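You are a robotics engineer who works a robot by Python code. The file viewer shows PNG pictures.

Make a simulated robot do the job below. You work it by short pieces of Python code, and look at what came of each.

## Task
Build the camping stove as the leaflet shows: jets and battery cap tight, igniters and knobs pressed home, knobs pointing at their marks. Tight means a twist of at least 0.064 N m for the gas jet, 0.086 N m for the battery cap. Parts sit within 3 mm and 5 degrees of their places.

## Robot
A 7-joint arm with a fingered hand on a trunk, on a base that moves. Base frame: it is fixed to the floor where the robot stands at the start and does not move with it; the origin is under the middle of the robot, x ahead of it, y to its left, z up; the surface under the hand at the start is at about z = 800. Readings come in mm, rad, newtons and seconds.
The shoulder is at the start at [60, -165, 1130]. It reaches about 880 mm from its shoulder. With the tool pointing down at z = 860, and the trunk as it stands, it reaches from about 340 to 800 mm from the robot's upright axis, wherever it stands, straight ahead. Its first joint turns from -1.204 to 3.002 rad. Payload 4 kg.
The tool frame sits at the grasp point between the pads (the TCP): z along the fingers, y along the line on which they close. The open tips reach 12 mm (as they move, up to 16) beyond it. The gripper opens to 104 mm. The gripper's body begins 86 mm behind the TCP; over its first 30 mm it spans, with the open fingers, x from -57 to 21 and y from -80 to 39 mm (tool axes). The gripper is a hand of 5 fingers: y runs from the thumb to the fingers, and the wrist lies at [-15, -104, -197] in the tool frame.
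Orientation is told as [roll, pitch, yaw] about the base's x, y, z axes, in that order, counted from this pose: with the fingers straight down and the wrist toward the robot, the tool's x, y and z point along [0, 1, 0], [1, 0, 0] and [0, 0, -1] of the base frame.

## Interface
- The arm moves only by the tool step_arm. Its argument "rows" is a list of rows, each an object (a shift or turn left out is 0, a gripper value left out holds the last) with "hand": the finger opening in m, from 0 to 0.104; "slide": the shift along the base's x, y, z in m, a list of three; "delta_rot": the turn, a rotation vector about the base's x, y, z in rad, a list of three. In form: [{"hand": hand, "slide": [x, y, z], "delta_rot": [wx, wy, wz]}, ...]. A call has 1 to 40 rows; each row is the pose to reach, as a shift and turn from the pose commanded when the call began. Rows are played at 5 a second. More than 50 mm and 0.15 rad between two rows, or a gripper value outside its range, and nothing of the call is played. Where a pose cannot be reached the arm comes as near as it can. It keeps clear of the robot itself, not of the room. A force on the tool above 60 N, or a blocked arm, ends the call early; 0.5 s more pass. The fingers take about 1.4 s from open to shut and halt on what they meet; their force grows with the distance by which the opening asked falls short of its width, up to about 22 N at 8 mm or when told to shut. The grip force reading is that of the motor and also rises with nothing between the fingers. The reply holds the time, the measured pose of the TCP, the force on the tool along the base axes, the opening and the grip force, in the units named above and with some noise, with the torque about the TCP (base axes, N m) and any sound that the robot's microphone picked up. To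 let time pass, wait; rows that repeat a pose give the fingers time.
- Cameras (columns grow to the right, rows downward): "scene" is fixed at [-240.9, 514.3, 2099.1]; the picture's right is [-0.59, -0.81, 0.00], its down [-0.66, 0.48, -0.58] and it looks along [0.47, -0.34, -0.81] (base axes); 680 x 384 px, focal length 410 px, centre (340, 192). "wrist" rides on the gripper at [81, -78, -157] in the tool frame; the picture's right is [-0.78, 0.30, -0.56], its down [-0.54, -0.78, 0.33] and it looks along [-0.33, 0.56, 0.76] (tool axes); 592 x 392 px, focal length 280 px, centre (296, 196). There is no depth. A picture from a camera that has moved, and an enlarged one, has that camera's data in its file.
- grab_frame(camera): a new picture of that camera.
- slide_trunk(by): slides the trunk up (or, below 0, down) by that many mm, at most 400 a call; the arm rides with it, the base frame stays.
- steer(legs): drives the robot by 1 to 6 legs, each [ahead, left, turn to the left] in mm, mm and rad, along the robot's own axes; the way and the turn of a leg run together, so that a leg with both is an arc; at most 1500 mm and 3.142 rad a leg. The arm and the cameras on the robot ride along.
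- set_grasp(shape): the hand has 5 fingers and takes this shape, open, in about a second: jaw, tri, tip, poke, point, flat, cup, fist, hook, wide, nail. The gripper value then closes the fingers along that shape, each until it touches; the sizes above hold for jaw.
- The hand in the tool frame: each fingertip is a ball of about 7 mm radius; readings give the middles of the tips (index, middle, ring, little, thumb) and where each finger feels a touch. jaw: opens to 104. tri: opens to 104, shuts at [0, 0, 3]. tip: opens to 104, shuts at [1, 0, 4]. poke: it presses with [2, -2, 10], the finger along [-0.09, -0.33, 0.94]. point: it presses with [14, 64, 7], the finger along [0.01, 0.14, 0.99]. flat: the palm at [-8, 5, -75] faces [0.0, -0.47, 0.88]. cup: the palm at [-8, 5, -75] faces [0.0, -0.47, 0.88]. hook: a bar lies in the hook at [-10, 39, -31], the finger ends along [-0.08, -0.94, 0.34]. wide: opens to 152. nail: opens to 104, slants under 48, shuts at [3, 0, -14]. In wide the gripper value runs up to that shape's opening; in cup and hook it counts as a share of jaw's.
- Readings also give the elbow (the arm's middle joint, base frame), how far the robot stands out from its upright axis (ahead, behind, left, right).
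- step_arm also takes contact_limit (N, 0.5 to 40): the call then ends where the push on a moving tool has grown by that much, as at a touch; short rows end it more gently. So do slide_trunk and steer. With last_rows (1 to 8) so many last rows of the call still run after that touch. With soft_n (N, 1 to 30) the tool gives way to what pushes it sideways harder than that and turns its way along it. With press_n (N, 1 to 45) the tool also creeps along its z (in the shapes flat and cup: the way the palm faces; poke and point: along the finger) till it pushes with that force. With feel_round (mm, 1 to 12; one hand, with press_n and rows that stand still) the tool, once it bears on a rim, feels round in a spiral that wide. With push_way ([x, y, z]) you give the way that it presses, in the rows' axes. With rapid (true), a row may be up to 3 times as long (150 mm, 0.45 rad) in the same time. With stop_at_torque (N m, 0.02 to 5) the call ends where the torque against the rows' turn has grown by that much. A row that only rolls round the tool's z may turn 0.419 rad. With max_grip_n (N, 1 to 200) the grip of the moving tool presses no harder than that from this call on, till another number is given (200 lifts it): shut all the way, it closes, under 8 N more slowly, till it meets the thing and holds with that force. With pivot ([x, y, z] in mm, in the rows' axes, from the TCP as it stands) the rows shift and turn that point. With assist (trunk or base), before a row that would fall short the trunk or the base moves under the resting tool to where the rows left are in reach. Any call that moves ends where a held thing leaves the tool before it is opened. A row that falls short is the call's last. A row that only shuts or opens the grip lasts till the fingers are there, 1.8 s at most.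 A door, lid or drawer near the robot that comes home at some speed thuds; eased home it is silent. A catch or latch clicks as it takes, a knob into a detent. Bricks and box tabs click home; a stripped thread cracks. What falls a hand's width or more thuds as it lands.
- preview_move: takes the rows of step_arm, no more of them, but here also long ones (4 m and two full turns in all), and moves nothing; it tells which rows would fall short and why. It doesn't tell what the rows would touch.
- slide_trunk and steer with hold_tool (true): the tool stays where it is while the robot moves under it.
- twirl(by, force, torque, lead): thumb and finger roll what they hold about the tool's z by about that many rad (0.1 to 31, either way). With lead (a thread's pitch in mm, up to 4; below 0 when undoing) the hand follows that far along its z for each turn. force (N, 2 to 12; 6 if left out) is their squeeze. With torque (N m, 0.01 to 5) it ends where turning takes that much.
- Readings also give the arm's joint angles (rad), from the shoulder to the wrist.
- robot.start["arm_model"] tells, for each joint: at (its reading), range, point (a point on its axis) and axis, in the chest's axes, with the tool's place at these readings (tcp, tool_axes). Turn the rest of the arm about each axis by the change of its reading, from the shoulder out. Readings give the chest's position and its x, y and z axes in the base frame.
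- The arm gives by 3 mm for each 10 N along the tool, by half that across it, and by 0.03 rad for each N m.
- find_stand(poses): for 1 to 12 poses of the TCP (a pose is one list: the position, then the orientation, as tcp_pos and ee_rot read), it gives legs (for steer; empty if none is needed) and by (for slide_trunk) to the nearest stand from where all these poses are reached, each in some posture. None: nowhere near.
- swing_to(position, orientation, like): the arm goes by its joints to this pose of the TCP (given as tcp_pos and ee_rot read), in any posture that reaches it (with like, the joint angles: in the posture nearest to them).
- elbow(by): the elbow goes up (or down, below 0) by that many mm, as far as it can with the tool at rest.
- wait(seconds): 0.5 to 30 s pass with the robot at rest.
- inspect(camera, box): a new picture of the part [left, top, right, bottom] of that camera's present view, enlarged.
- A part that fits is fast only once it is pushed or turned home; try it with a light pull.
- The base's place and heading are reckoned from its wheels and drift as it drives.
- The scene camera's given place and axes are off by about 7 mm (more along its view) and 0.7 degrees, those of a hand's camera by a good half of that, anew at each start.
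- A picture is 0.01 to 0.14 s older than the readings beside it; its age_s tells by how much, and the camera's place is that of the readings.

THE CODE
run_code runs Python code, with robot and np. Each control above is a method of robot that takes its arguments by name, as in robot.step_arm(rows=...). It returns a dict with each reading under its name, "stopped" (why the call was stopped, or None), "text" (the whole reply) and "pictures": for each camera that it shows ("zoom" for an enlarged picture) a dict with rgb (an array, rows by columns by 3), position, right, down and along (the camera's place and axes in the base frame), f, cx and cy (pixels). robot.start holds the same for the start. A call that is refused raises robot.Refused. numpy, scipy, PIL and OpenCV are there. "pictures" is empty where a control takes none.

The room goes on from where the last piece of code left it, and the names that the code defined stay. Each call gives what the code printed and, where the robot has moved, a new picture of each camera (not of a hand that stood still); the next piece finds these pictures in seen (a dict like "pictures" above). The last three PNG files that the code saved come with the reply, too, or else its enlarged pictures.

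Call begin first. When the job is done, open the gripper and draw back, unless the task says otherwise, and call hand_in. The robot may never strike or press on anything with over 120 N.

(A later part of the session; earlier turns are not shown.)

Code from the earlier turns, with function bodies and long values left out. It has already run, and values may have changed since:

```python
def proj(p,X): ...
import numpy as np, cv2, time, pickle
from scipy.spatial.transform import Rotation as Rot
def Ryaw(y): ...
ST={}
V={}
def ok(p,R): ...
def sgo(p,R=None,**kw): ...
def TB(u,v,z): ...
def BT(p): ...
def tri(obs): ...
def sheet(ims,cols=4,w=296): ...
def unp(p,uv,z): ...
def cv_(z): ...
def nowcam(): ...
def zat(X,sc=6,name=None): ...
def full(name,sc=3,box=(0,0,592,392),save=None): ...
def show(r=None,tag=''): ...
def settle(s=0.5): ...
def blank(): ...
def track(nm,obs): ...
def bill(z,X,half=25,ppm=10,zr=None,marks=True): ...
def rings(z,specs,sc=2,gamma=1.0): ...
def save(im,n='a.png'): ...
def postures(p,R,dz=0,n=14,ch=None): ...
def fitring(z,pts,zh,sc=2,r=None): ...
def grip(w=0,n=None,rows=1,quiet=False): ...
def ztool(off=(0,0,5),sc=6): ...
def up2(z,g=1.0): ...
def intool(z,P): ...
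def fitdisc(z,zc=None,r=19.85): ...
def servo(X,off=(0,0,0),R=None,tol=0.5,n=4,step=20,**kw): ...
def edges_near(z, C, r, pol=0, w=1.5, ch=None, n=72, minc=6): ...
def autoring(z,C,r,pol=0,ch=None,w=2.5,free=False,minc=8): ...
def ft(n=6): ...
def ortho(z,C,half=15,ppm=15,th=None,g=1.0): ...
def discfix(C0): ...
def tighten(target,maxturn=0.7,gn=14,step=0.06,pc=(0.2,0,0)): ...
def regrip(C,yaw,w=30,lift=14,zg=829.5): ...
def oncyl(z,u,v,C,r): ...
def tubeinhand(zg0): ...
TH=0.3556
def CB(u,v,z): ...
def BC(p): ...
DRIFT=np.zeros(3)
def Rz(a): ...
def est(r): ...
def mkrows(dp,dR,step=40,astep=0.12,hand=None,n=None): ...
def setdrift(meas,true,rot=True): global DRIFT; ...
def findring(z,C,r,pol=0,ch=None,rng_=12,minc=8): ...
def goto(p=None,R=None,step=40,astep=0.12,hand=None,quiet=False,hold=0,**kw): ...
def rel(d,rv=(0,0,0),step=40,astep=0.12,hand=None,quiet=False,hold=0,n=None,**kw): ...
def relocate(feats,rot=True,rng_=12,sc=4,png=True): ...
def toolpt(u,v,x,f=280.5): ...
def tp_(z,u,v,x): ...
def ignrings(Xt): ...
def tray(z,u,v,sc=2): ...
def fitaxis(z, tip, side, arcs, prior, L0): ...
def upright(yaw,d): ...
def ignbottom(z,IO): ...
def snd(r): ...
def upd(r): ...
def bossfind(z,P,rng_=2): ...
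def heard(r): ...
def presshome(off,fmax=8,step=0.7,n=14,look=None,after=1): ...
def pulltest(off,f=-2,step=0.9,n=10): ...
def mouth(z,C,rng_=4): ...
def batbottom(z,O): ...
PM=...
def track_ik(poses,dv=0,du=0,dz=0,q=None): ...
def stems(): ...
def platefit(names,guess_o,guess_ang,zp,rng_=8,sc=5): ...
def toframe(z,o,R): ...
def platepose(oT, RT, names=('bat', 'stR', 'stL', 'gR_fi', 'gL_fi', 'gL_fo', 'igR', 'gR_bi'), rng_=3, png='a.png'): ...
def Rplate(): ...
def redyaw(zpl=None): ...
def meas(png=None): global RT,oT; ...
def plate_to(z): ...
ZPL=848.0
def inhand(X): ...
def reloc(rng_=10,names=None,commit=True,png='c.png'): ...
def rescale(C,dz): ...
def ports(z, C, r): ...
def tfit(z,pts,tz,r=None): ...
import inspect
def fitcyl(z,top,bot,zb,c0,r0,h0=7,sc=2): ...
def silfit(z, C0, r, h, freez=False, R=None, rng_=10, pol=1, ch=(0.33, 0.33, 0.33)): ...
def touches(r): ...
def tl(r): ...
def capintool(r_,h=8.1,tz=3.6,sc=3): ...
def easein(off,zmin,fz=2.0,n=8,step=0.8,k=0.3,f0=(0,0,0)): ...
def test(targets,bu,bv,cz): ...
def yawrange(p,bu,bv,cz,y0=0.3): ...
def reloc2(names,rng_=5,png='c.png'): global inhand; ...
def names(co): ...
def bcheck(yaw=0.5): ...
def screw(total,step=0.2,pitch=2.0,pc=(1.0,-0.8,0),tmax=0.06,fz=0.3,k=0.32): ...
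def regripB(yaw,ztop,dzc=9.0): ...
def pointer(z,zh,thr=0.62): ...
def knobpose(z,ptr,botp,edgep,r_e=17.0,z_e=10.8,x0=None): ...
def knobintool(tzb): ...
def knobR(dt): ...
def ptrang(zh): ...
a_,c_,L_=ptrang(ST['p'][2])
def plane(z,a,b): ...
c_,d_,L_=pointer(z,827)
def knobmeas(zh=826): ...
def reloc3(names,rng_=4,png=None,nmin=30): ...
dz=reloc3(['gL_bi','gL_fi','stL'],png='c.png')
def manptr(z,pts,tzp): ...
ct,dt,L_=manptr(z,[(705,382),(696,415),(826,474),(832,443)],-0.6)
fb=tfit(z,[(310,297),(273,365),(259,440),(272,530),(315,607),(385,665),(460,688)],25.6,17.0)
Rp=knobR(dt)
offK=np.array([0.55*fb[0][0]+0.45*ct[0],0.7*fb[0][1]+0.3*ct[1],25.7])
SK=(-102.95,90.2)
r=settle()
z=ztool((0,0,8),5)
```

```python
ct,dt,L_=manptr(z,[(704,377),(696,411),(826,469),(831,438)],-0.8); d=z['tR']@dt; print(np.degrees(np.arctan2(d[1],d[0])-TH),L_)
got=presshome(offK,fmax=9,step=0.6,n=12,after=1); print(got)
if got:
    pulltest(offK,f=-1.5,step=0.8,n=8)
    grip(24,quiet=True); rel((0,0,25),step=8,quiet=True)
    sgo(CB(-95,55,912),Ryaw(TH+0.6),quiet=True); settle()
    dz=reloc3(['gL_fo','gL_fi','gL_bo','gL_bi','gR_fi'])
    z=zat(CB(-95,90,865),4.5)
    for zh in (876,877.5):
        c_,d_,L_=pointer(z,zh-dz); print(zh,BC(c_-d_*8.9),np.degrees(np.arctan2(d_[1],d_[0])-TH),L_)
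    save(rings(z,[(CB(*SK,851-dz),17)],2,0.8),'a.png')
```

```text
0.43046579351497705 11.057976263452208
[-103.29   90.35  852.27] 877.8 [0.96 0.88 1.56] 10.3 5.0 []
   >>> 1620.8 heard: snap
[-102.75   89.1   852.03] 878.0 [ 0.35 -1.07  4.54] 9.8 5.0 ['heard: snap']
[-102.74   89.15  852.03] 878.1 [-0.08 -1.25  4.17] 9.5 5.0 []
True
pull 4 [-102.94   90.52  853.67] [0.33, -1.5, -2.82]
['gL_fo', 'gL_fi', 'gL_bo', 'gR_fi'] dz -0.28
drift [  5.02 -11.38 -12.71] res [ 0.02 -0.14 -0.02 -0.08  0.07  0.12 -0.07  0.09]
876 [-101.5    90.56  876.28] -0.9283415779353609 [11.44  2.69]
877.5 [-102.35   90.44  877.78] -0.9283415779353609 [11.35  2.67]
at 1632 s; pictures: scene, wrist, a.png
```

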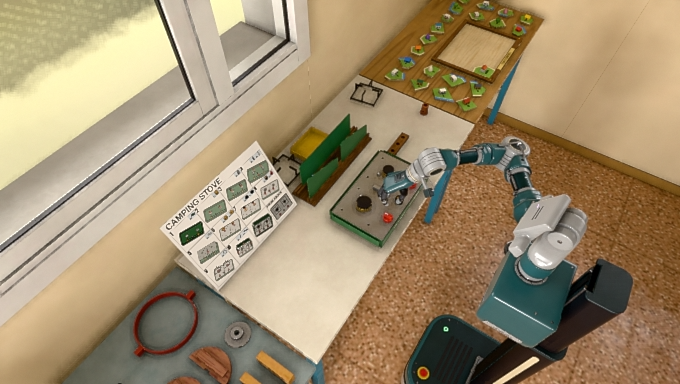

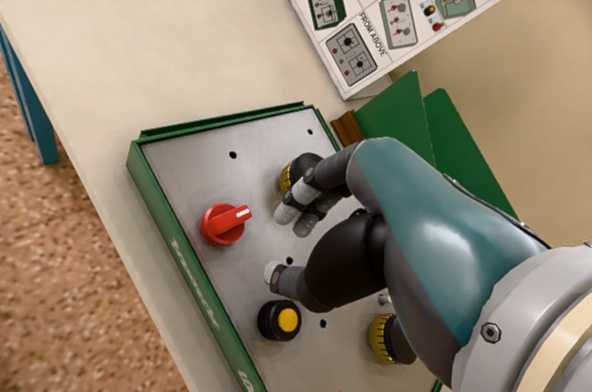

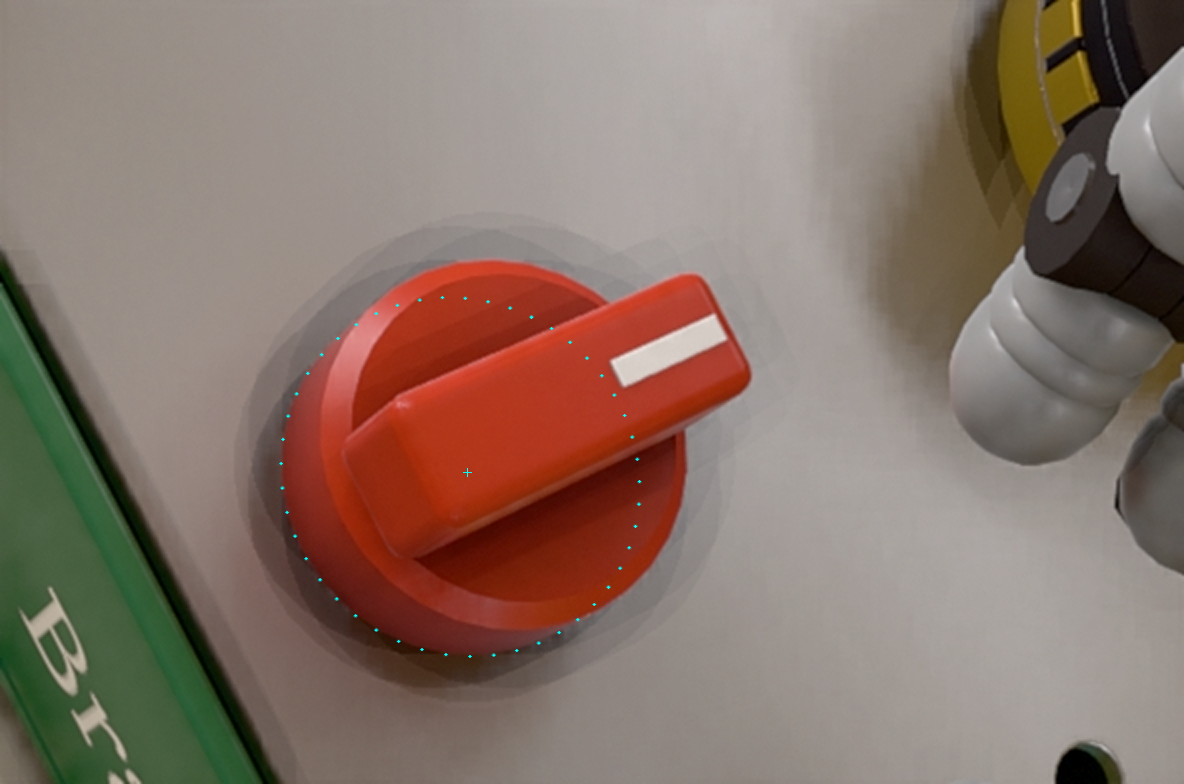

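```python
rel((0,0,60),quiet=True)
sgo(TB(380,-150,1000),Ryaw(TH+1.2),quiet=True); settle()
full('leaf9',2,save='a.png')
```

```text
at 1634 s; pictures: scene, wrist, a.png
```

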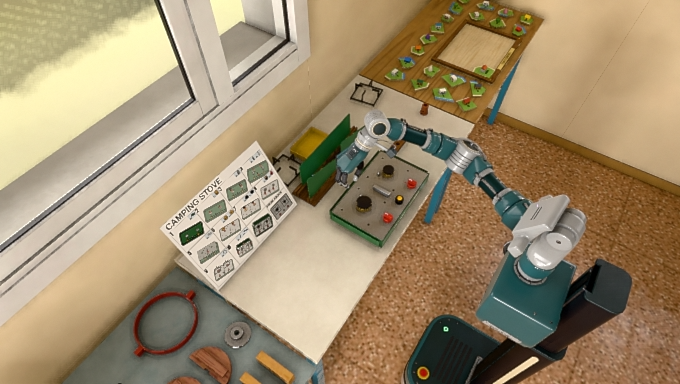

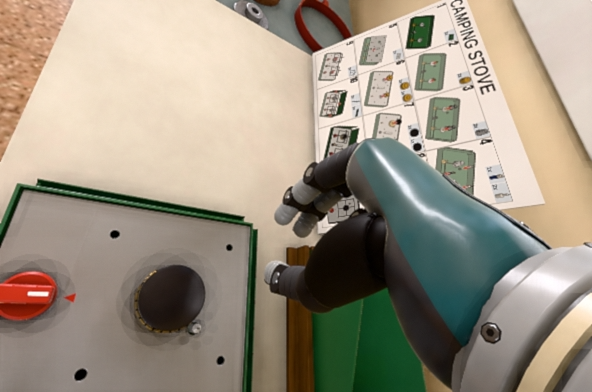

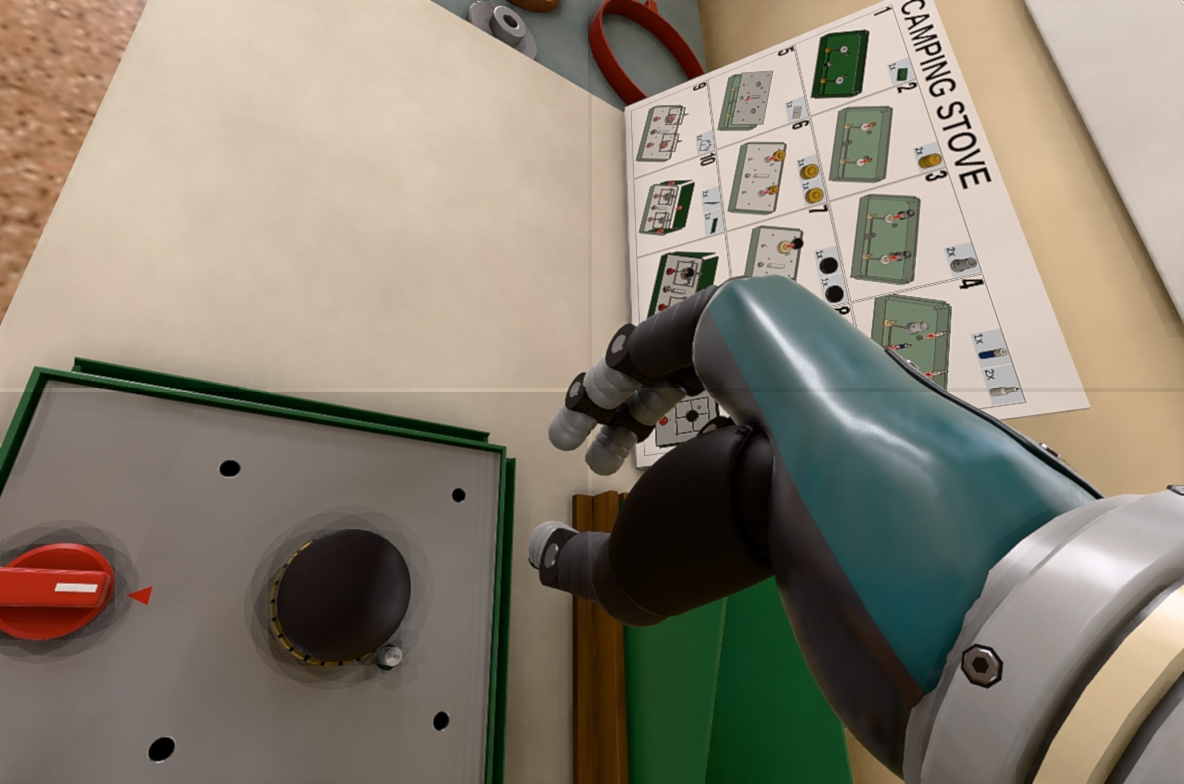

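```python
sgo(TB(440,-120,990),Ryaw(TH+0.45),quiet=True); settle()
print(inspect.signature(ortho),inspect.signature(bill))
ims=[]
for v in (190,90,-10):
    z=zat(TB(590,v,845),5)
    if z is not None: ims.append(rings(z,[],1))
save(sheet(ims,3,592),'a.png')
```

```text
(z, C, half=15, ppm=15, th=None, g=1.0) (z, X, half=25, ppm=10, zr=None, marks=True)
at 1637 s; pictures: scene, wrist, a.png
```

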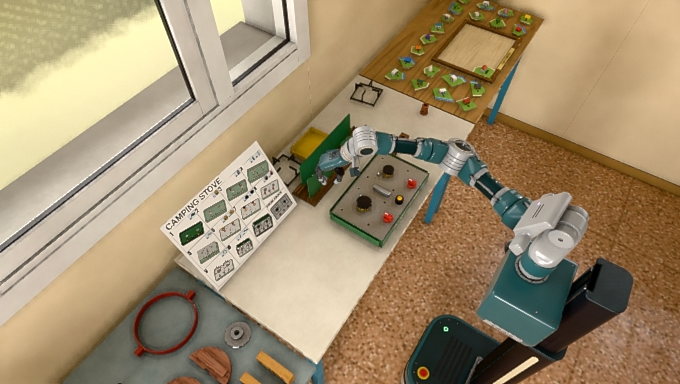

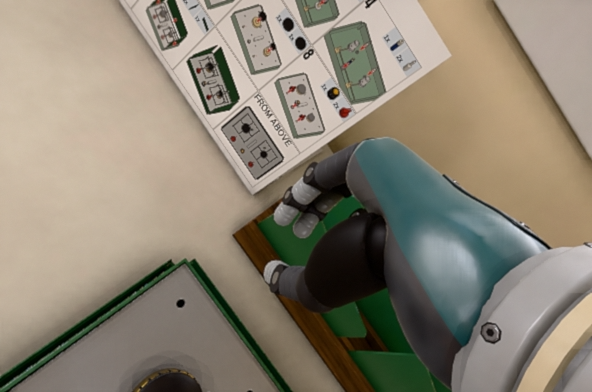

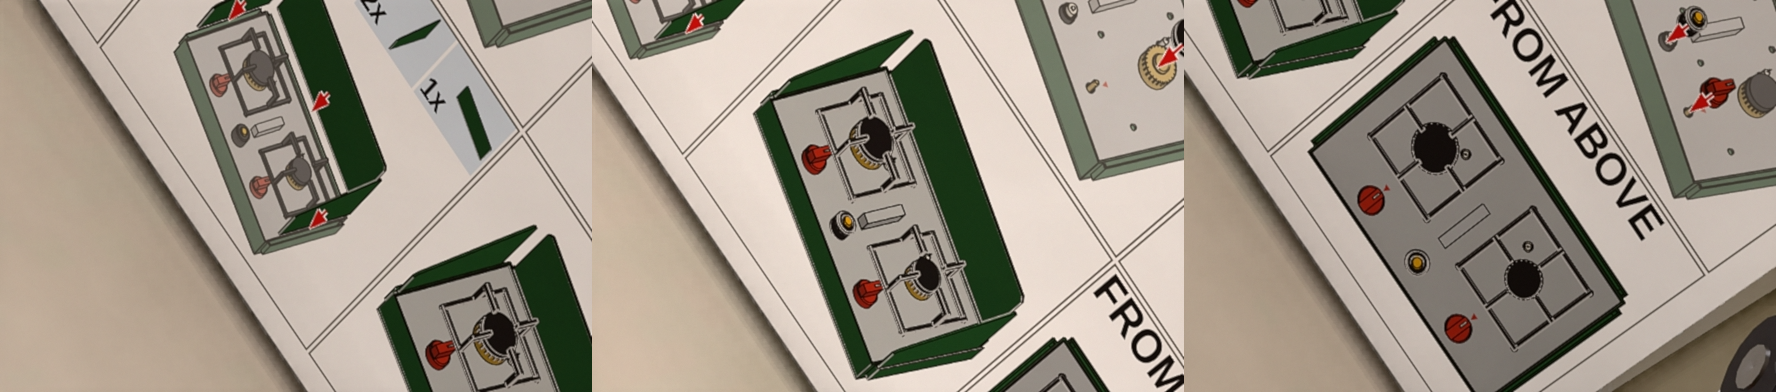

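```python
sgo(TB(250,-250,990),Ryaw(TH+0.4),quiet=True)
r=upd(robot.slide_trunk(by=100)); print(r['chest position'])
r=upd(robot.steer(legs=[[245,-20,0]])); show(r); print(BT(np.r_[r['robot x, y, heading'][:2],0]),BT(ST['p']))
sgo(TB(370,-270,1000),Ryaw(TH+0.4),quiet=True); settle()
dz=reloc(14,png=None); print(DRIFT)
sgo(TB(560,-260,1040),Ryaw(TH+0.3),quiet=True); settle()
full('gl1',2,save='a.png')
```

```text
[-219.2, -153.8, 1196.1]
 t 1642.7 p [ 555.5  -80.1 1093.2] e [ 0.01 -0.01  0.75] raw [551.4, -69.7, 1093.3] F [0.4, 0.3, -1.0] T [0.0, 0.01, 0.0] w 22.9 g 0.1 stop: None
    | stops so far: 1, the hardest at 63 N
[-20.11 -77.98   0.  ] [ 492.82 -268.46 1093.22]
['gL_fo', 'gL_fi', 'gL_bo', 'gL_bi', 'gR_fi', 'gR_bo'] dz -0.71
drift [  6.83 -13.53 -11.91] res [-0.1  -0.01  0.03 -0.21  0.13  0.25  0.09 -0.09  0.1  -0.14 -0.25  0.19]
[  6.83 -13.53  -0.01]
at 1646 s; pictures: scene, wrist, a.png
```

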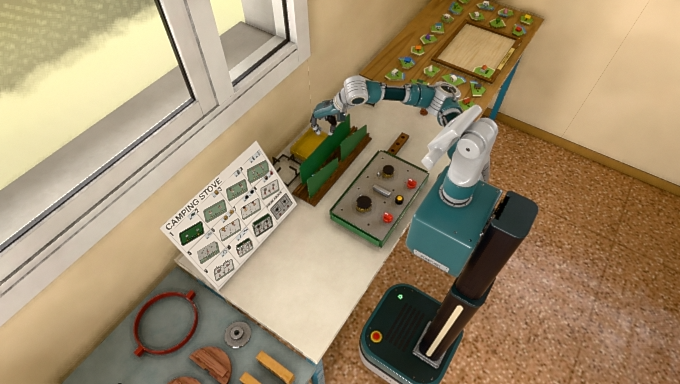

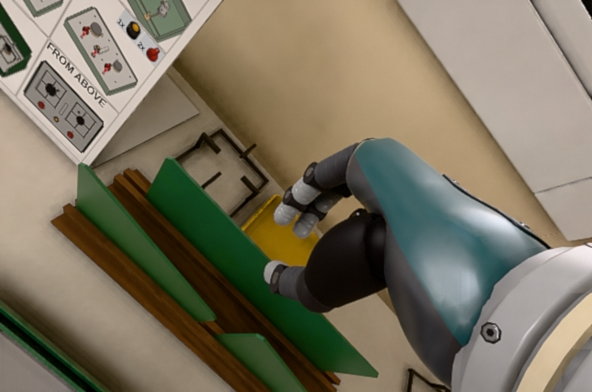

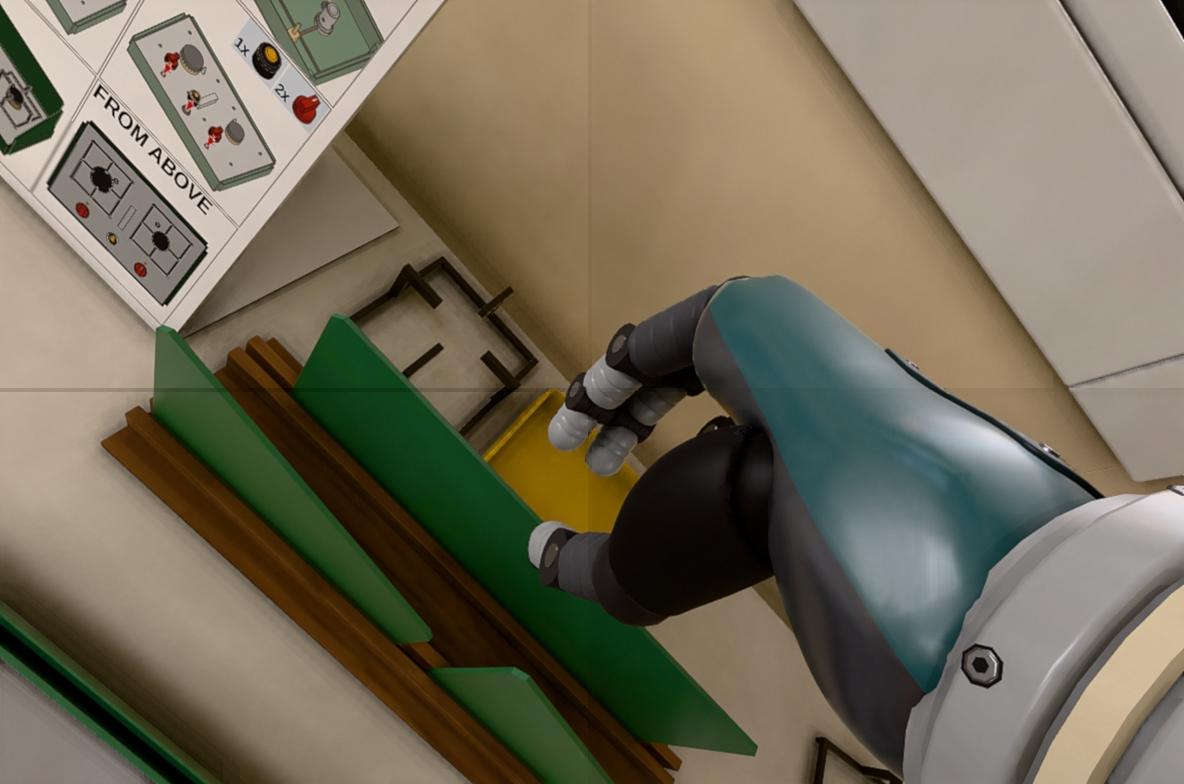

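```python
g1=V['gl1']; print(V['sill1']['rgb'].shape)
X,rs=tri([(g1,1133,480),(V['sill1'],550,69)]); print('frame corner',BT(X),rs)
X,rs=tri([(g1,1070,386),(V['sill1'],521,19)]); print('frame joint',BT(X),rs)
sgo(TB(600,-230,1030),Ryaw(TH+1.0),quiet=True); settle()
full('gl2',2,save='a.png')
```

```text
(392, 592, 3)
frame corner [ 797.04 -501.51 1108.9 ] [1.24 1.24]
frame joint [ 794.67 -427.14 1110.96] [1.34 1.34]
at 1649 s; pictures: scene, wrist, a.png
```

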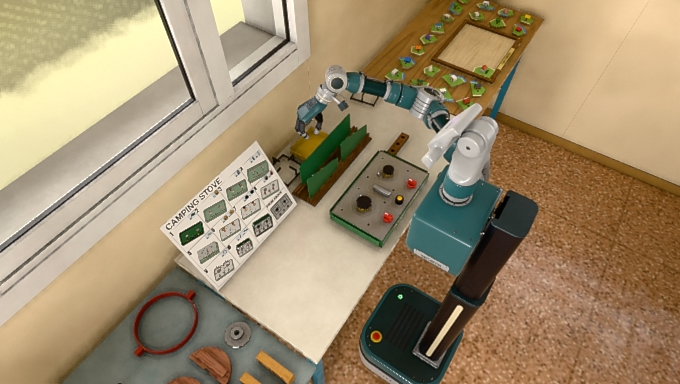

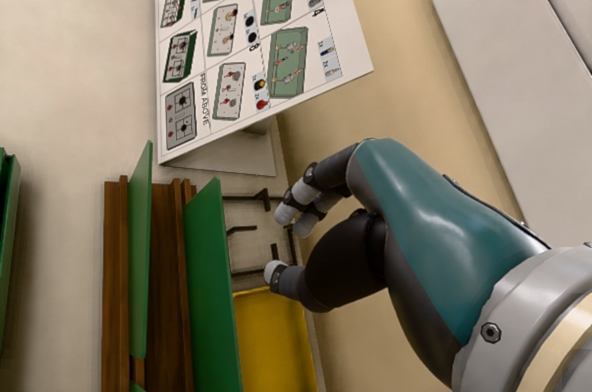

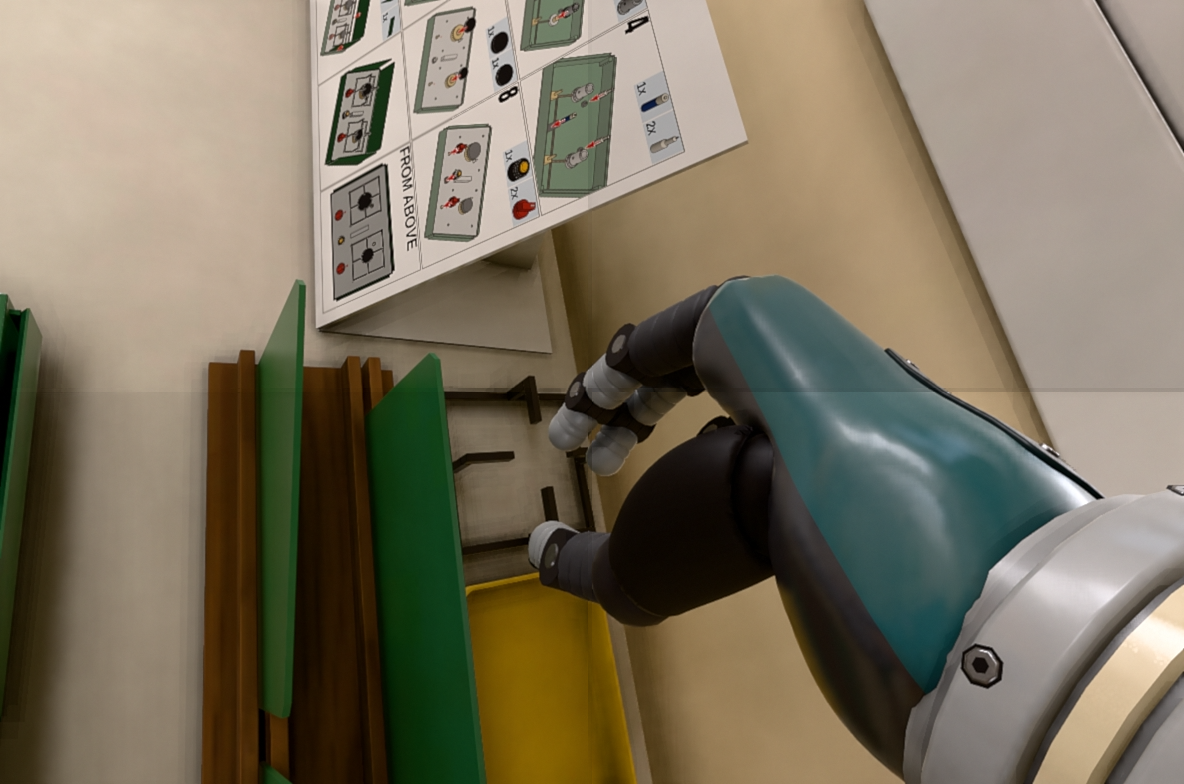

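```python
sgo(TB(700,-255,1010),Ryaw(TH+1.0),quiet=True,step=30); settle()
full('gl3',2,save='a.png')
z=zat(TB(690,-180,820),3); V['gl3z']=z; save(rings(z,[],2,0.7),'b.png')
```

```text
at 1651 s; pictures: scene, wrist, a.png, b.png
```

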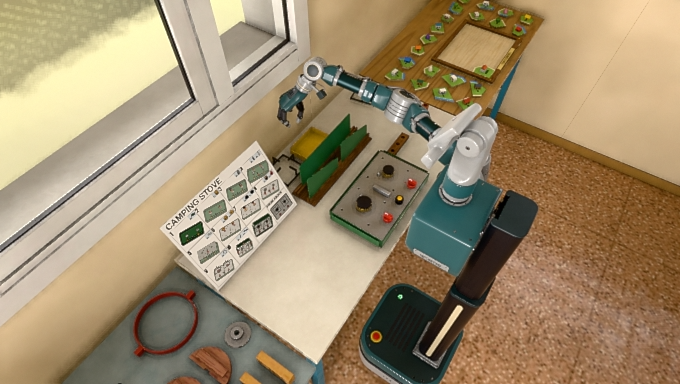

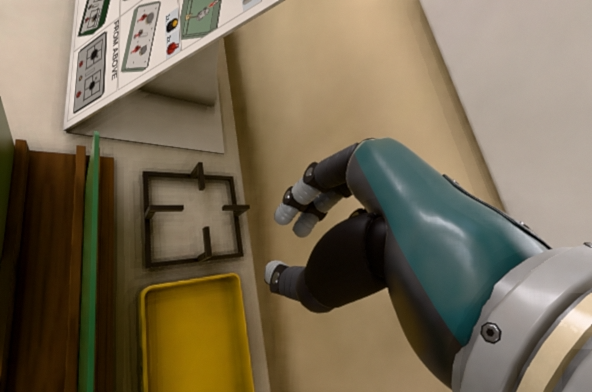

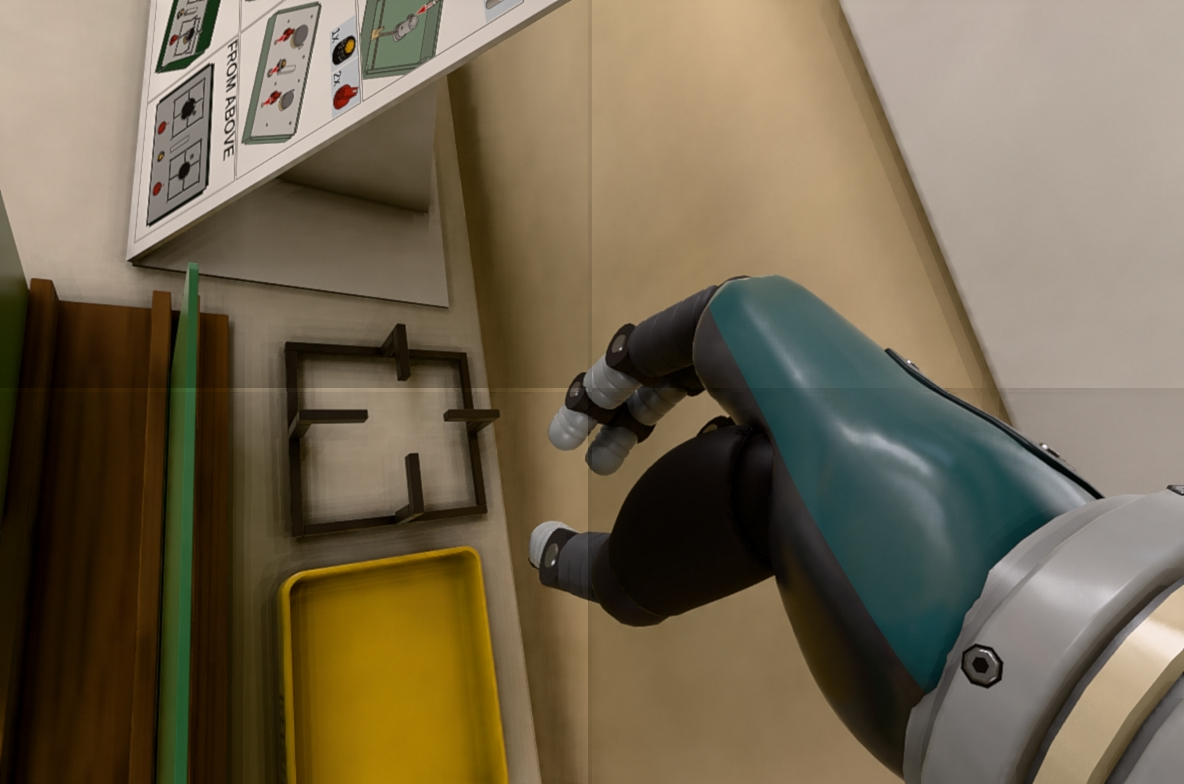

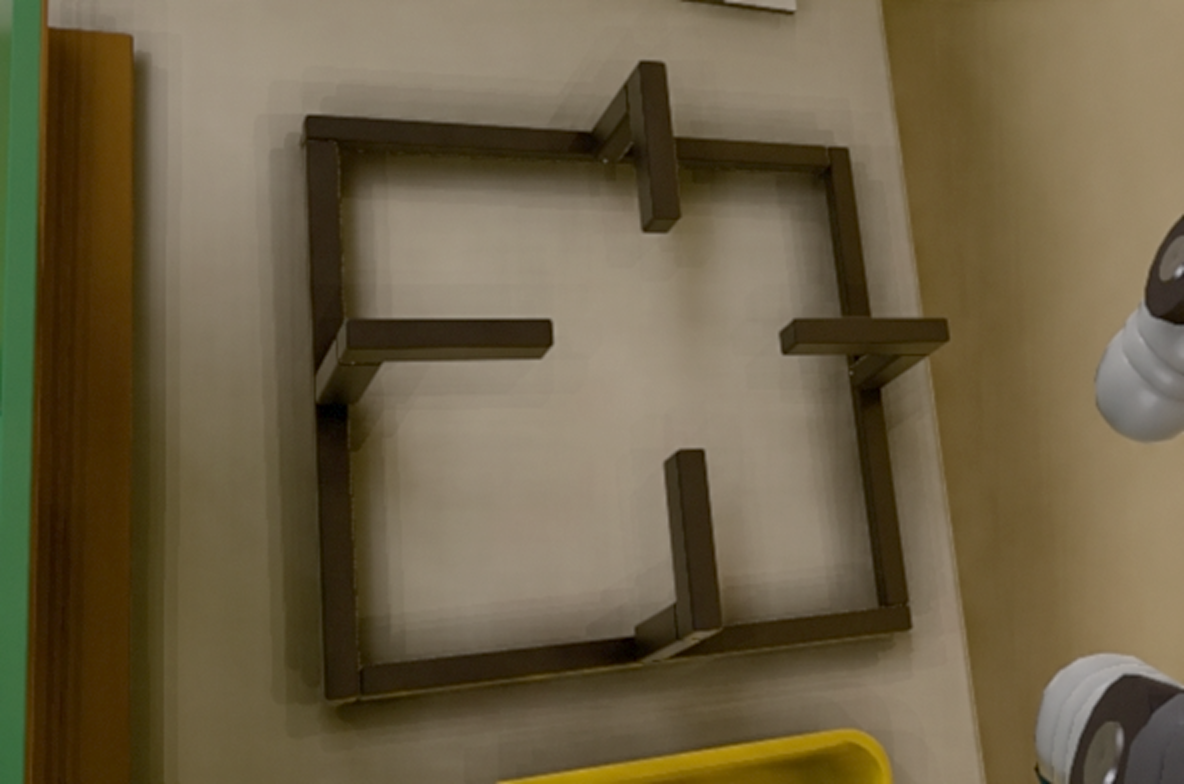

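```python
sgo(TB(690,-240,1000),Ryaw(TH+0.1),quiet=True,step=30); settle()
z=zat(TB(700,-180,820),2.6); V['gl4z']=z; save(rings(z,[],2,0.7),'b.png')
```

```text
at 1654 s; pictures: scene, wrist, b.png
```

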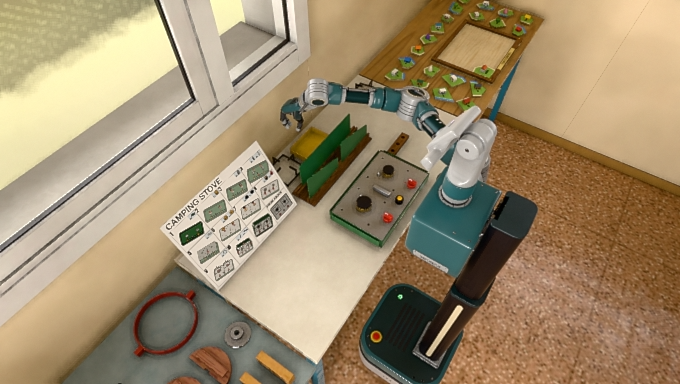

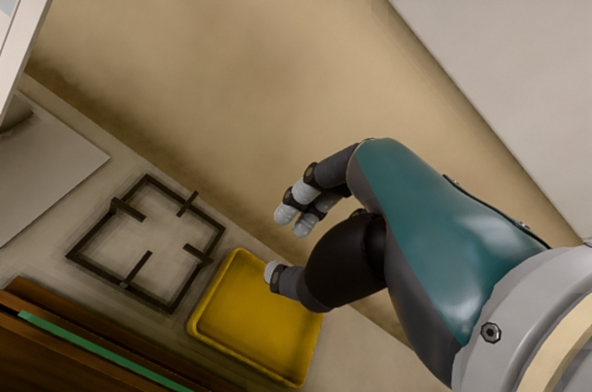

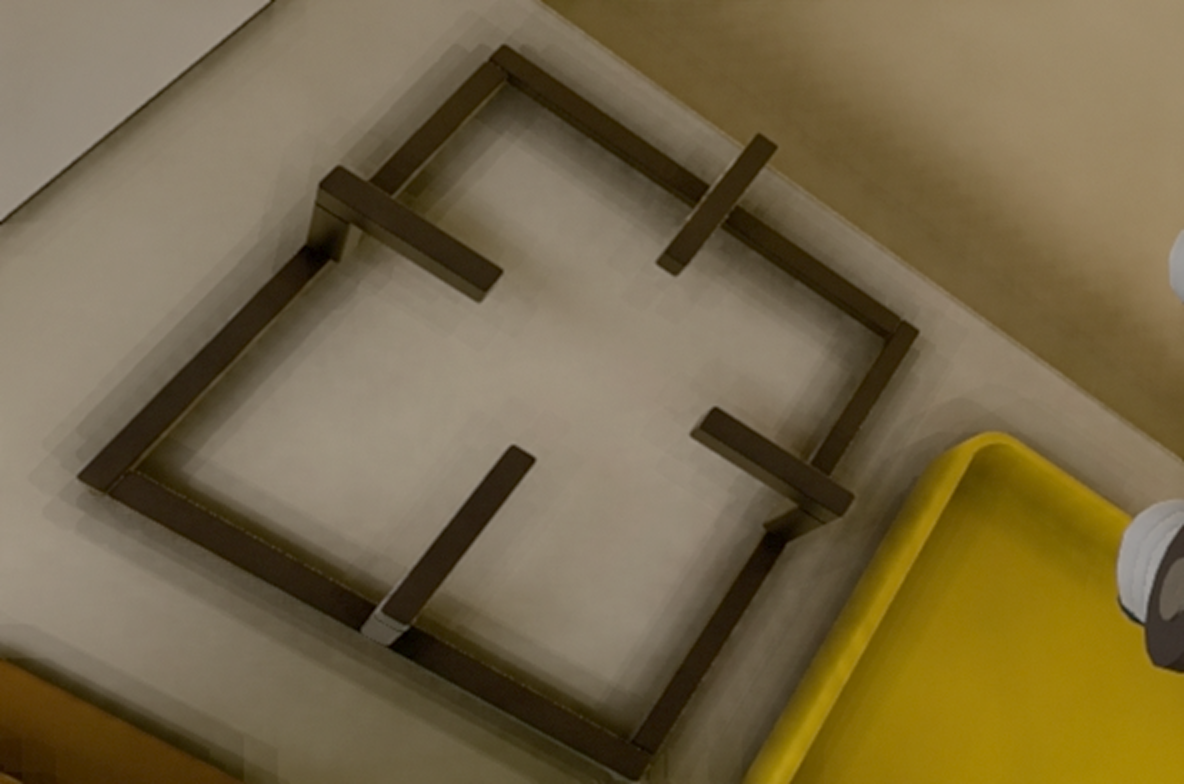

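```python
np.set_printoptions(precision=2,suppress=True)
g3,g4=V['gl3z'],V['gl4z']
for nm,a_,b_ in [('FL',(306,116),(80,476)),('BL',(849,148),(503,45)),('BR',(910,612),(918,333)),('front tip L',(552,320),(513,446)),('front tip R',(553,340),(536,460)),('left tip back',(680,216),(503,271)),('back tip L',(795,319),(661,256)),('right tip back',(703,450),(716,407)),('back outer L',(946,319),(759,133)),('left outer back',(664,62),(338,166)),('right outer back',(720,627),(854,496))]:
    X,rs=tri([(g3,a_[0]/2,a_[1]/2),(g4,b_[0]/2,b_[1]/2)]); print(nm,BT(X),rs)
g2=V['gl2']
for nm,a_,b_ in [('leaflet top corner',(747,141),None),('leaflet bot corner',(317,328),(128,261)),('leaflet base corner',(551,352),(448,306)),('back shield top left',(433,354),(192,264))]:
    if b_: X,rs=tri([(g2,*a_),(V['gl3'],*b_)]); print(nm,BT(X),rs)
X,rs=tri([(g2,747,141),(V['leaf9'],1088,408)]); print('leaflet top corner',BT(X),rs)
```

```text
FL [ 639.74 -116.97  810.54] [0.87 0.87]
BL [ 757.62 -115.63  811.  ] [0.8 0.8]
BR [ 752.5  -231.53  824.72] [0.73 0.73]
front tip L [ 675.   -173.44  849.86] [0.55 0.55]
front tip R [ 674.31 -178.28  852.61] [0.62 0.62]
left tip back [ 701.28 -151.13  850.09] [0.81 0.81]
back tip L [ 722.92 -172.62  849.16] [0.19 0.19]
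right tip back [ 701.74 -199.92  850.41] [0.88 0.88]
back outer L [ 758.14 -172.31  849.45] [1.09 1.09]
left outer back [ 701.17 -116.18  848.86] [0.82 0.82]
right outer back [ 701.95 -234.24  850.59] [0.88 0.88]
leaflet bot corner [561.18 -69.78 803.53] [0.31 0.31]
leaflet base corner [751.6  -71.83 799.37] [0.28 0.28]
back shield top left [ 591.36 -140.83  931.97] [0.26 0.26]
leaflet top corner [ 711.09  -72.94 1060.94] [0.74 0.74]
at 1654 s; pictures: none, as the robot has not moved
```

```python
GD=dict(a=60.,w=6.,hf=6.,hb=6.,H=50.,ri=24.,ha=6.,wf=5.)
def gboxes(g):
    a,w,hf,hb,H,ri,ha,wf=[g[k] for k in ('a','w','hf','hb','H','ri','ha','wf')]; B=[]
    for k in range(4):
        Q=Rz(k*np.pi/2)
        for lo,hi in (([a-w,-a,hf],[a,a,hf+hb]),([a-w,-w/2,hf],[a,w/2,H]),([ri,-w/2,H-ha],[a,w/2,H]),([57-wf/2,57-wf/2,0],[57+wf/2,57+wf/2,hf])):
            B.append(np.array([[x,y,z] for x in (lo[0],hi[0]) for y in (lo[1],hi[1]) for z in (lo[2],hi[2])])@Q.T)
    return np.array(B)
def grender(z,p,R,g,ss=3):
    h,w=z['rgb'].shape[:2]; m=np.zeros((h*ss,w*ss),np.uint8); uv=proj(z,gboxes(g)@R.T+p)*ss-.5
    for q in uv: cv2.fillConvexPoly(m,np.round(cv2.convexHull(q.astype(np.float32))*16).astype(np.int32),255,cv2.LINE_8,4)
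    return cv2.resize(m,(w,h),interpolation=cv2.INTER_AREA).astype(np.float32)/255
def gdark(z):
    g=cv2.GaussianBlur(z['rgb'].astype(np.float32).max(2),(0,0),0.7); bg=cv2.GaussianBlur(cv2.dilate(g,np.ones((25,25),np.uint8)),(0,0),8)
    return np.clip((0.62-g/bg)/0.3,0,1)
def gfit(zs,p,R,g=None,free=(),dof=6,masks=None,sig=(5,2,1)):
    g=dict(g or GD); Ds=[gdark(z) for z in zs]; p=np.array(p,float)
    def un(y):
        v=np.zeros(6); v[[0,1,2,5] if dof==4 else range(6)]=y[:dof]; gg=dict(g)
        for k,d in zip(free,y[dof:]): gg[k]+=d
        return p+v[:3],Rot.from_rotvec(v[3:]/70).as_matrix()@R,gg
    y=np.zeros(dof+len(free))
    for s_ in sig:
        for it in range(4):
            pp_,RR,gg=un(y); Ws=[]; 
            for i,z in enumerate(zs):
                W=cv2.dilate((grender(z,pp_,RR,gg)>0).astype(np.uint8),np.ones((int(3*s_+3),)*2,np.uint8))>0
                if masks is not None and masks[i] is not None: W&=masks[i]
                Ws.append(W)
            def res(yy):
                a_,b_,c_=un(yy); return np.concatenate([cv2.GaussianBlur((grender(z,a_,b_,c_)-D)*(1 if masks is None or masks[i] is None else masks[i]),(0,0),s_)[W] for i,(z,D,W) in enumerate(zip(zs,Ds,Ws))])
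            r0=res(y); J=np.array([(res(y+e*.25)-res(y-e*.25))/.5 for e in np.eye(len(y))]).T; w_=1/(1+(r0/0.3)**2)
            y=y-np.linalg.solve((J.T*w_)@J+1e-2*np.eye(len(y)),(J.T*w_)@r0)
    return (*un(y),float(np.abs(r0).mean()))
def gshow(z,p,R,g=None,gamma=0.6,sc=2):
    im=rings(z,[],sc,gamma).copy(); m=cv2.resize(grender(z,p,R,g or GD),None,fx=sc,fy=sc,interpolation=cv2.INTER_LINEAR)
    cs,_=cv2.findContours((m>.5).astype(np.uint8),cv2.RETR_LIST,cv2.CHAIN_APPROX_NONE); cv2.drawContours(im,cs,-1,(0,255,255),1); return im
import time; t0=time.time()
for z in (g3,g4):
    pg,Rg_,gg,e_=gfit([z],TB(699,-175.5,800),Rz(TH),dof=4,free=('w','H','ri')); print(BT(pg),np.degrees(Rot.from_matrix(Rg_).as_rotvec()[2]-TH),{k:round(v,2) for k,v in gg.items()},e_,time.time()-t0)
    save(gshow(z,pg,Rg_,gg),'a.png' if z is g3 else 'b.png')
```

```text
[ 701.28 -172.94  790.76] 0.6910027195387245 {'a': 60.0, 'w': np.float64(5.83), 'hf': 6.0, 'hb': 6.0, 'H': np.float64(49.42), 'ri': np.float64(24.5), 'ha': 6.0, 'wf': 5.0} 0.1225980669260025 2.5480165481567383
[ 701.59 -175.7   796.  ] 0.6469493724603805 {'a': 60.0, 'w': np.float64(6.29), 'hf': 6.0, 'hb': 6.0, 'H': np.float64(47.87), 'ri': np.float64(24.85), 'ha': 6.0, 'wf': 5.0} 0.12739714980125427 5.882267713546753
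at 1654 s; pictures: a.png, b.png
```

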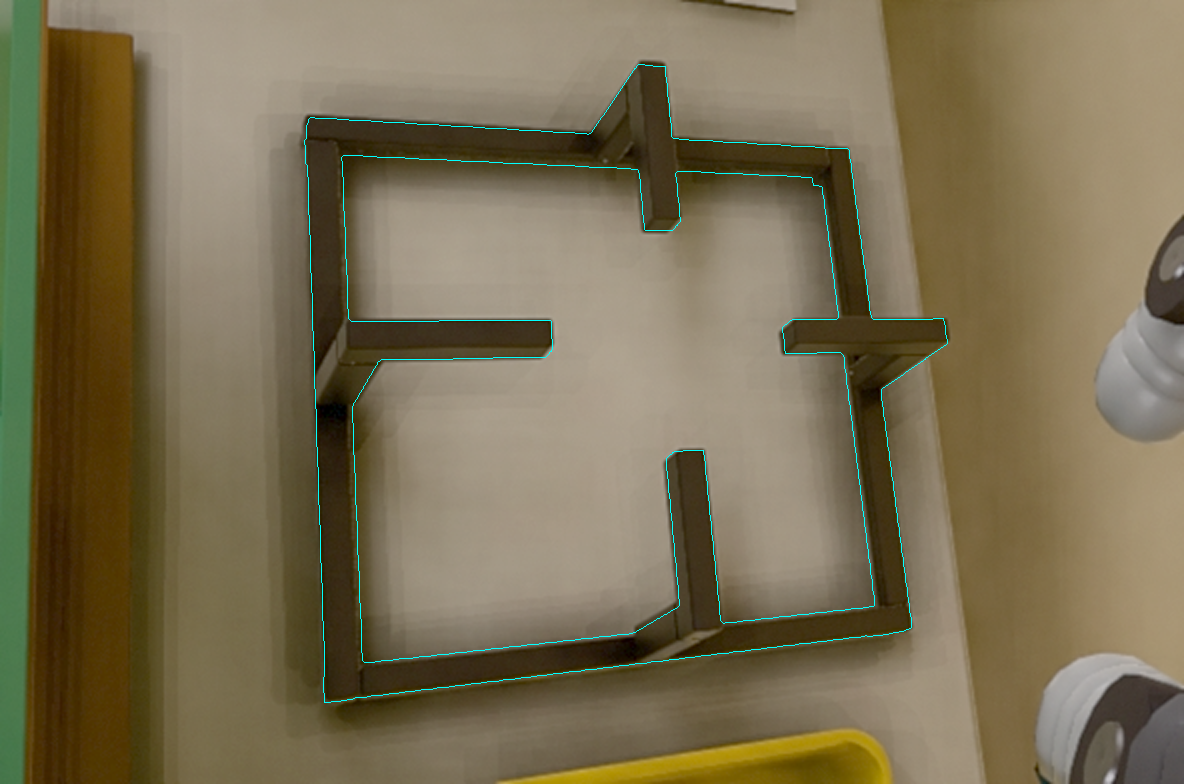

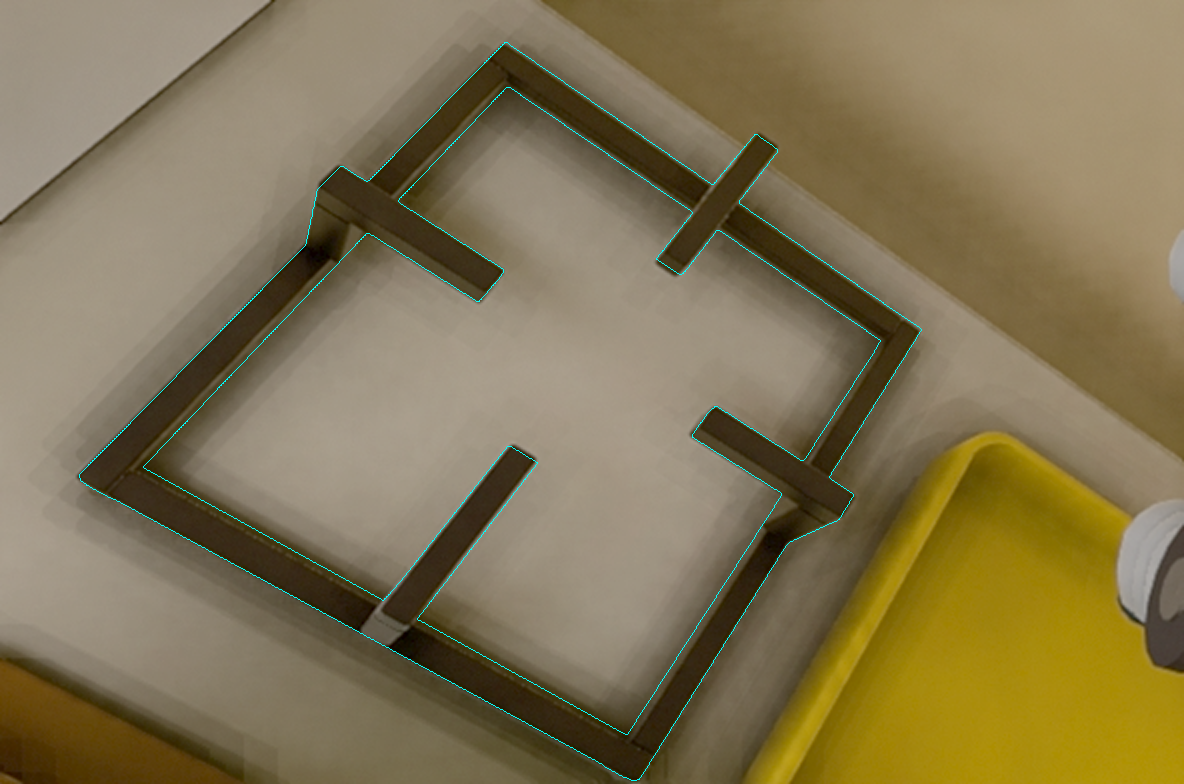

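```python
sgo(TB(560,-300,1060),Ryaw(TH+0.8),quiet=True)
r=upd(robot.steer(legs=[[50,0,0]])); r=upd(robot.slide_trunk(by=-50)); print(BT(np.r_[r['robot x, y, heading'][:2],0]),r['chest position'],BT(ST['p']))
r=upd(robot.set_grasp(shape='tip')); grip(50,quiet=True); r=settle(); tl(r)
sgo(TB(420,-300,1000),Ryaw(TH+0.6),quiet=True); settle()
dz=reloc(10,png=None)
Rq=Ryaw(TH+np.pi/2+0.012)
print(ok(TB(640,-300,1020),Ryaw(TH+1.3)),ok(TB(701,-218,848),Rq),ok(TB(701,-218,1020),Rq))
```

```text
[ 30.8  -80.78   0.  ] [60.8, -65.6, 1144.6] [ 611.66 -301.89 1010.36]
1661.9 1009.2 [0.43, 0.13, 0.27] 49.7 0.1 [] [[-0.1, 31.8, 3.6], [-9.1, -3.6, -47.2], [-0.6, -33.4, 2.7]]
['gL_fi', 'gL_bo', 'gL_bi', 'gR_fi', 'gR_bo', 'gR_bi'] dz -1.0
drift [  4.65 -10.15 -13.  ] res [ 0.04 -0.13  0.01  0.22  0.01 -0.06  0.1  -0.05 -0.14  0.1  -0.02 -0.07]
True True True
at 1664 s; pictures: scene, wrist, 3398_zoom.png, 3399_zoom.png, 3400_zoom.png
```

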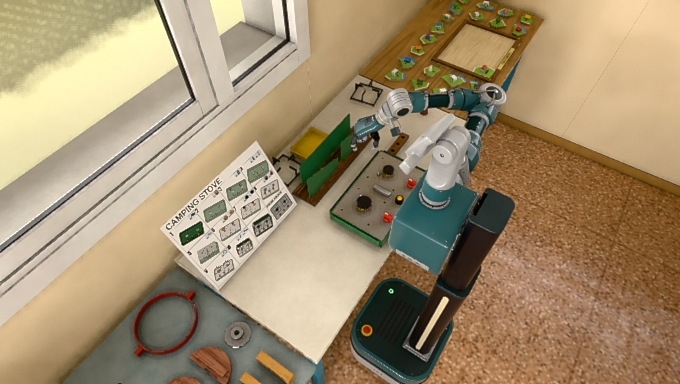

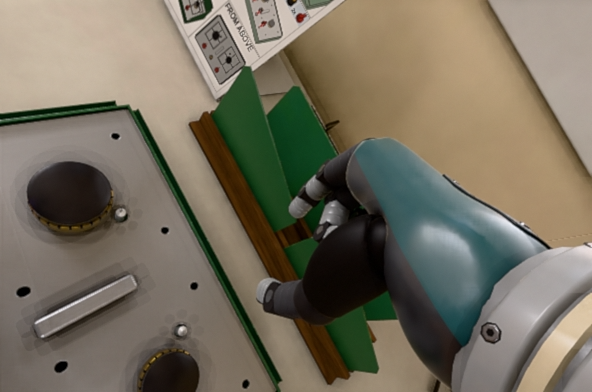

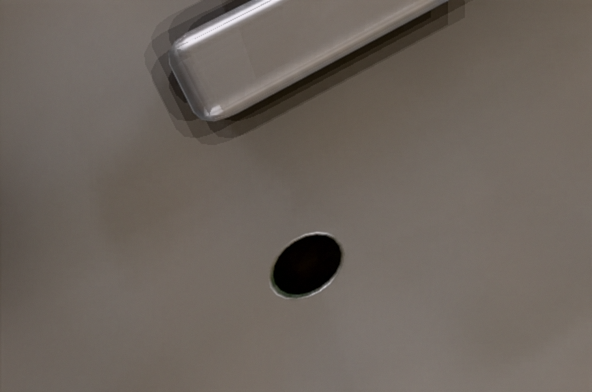

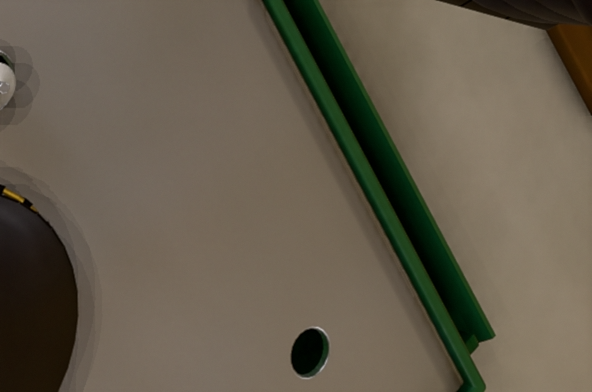

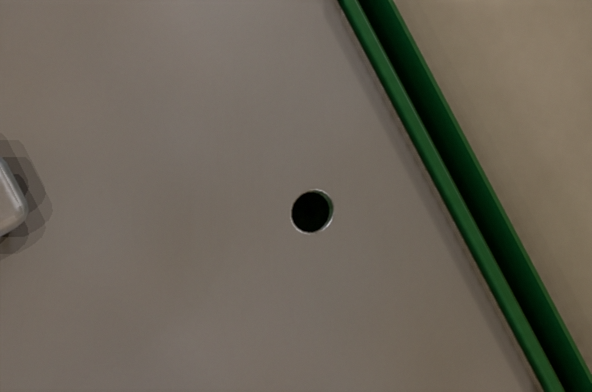

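```python
sgo(TB(640,-300,1020),Ryaw(TH+1.3),quiet=True)
sgo(TB(705,-280,990),Rq,quiet=True,step=25)
r=sgo(TB(712,-275,900),Rq,quiet=True,step=12,contact_limit=4); settle()
z=zat(TB(700,-180,820),2.0); V['gl5z']=z
pg,Rg_,gg,e_=gfit([z],TB(701,-175,796),Rz(TH+0.012),dof=4,free=('H','ri')); print(BT(pg),np.degrees(Rot.from_matrix(Rg_).as_rotvec()[2]-TH),{k:round(v,2) for k,v in gg.items()},e_)
save(gshow(z,pg,Rg_,gg),'a.png')
```

```text
[ 700.17 -174.86  792.1 ] 0.43855770624918167 {'a': 60.0, 'w': 6.0, 'hf': 6.0, 'hb': 6.0, 'H': np.float64(51.83), 'ri': np.float64(24.32), 'ha': 6.0, 'wf': 5.0} 0.22576099634170532
at 1673 s; pictures: scene, wrist, a.png
```

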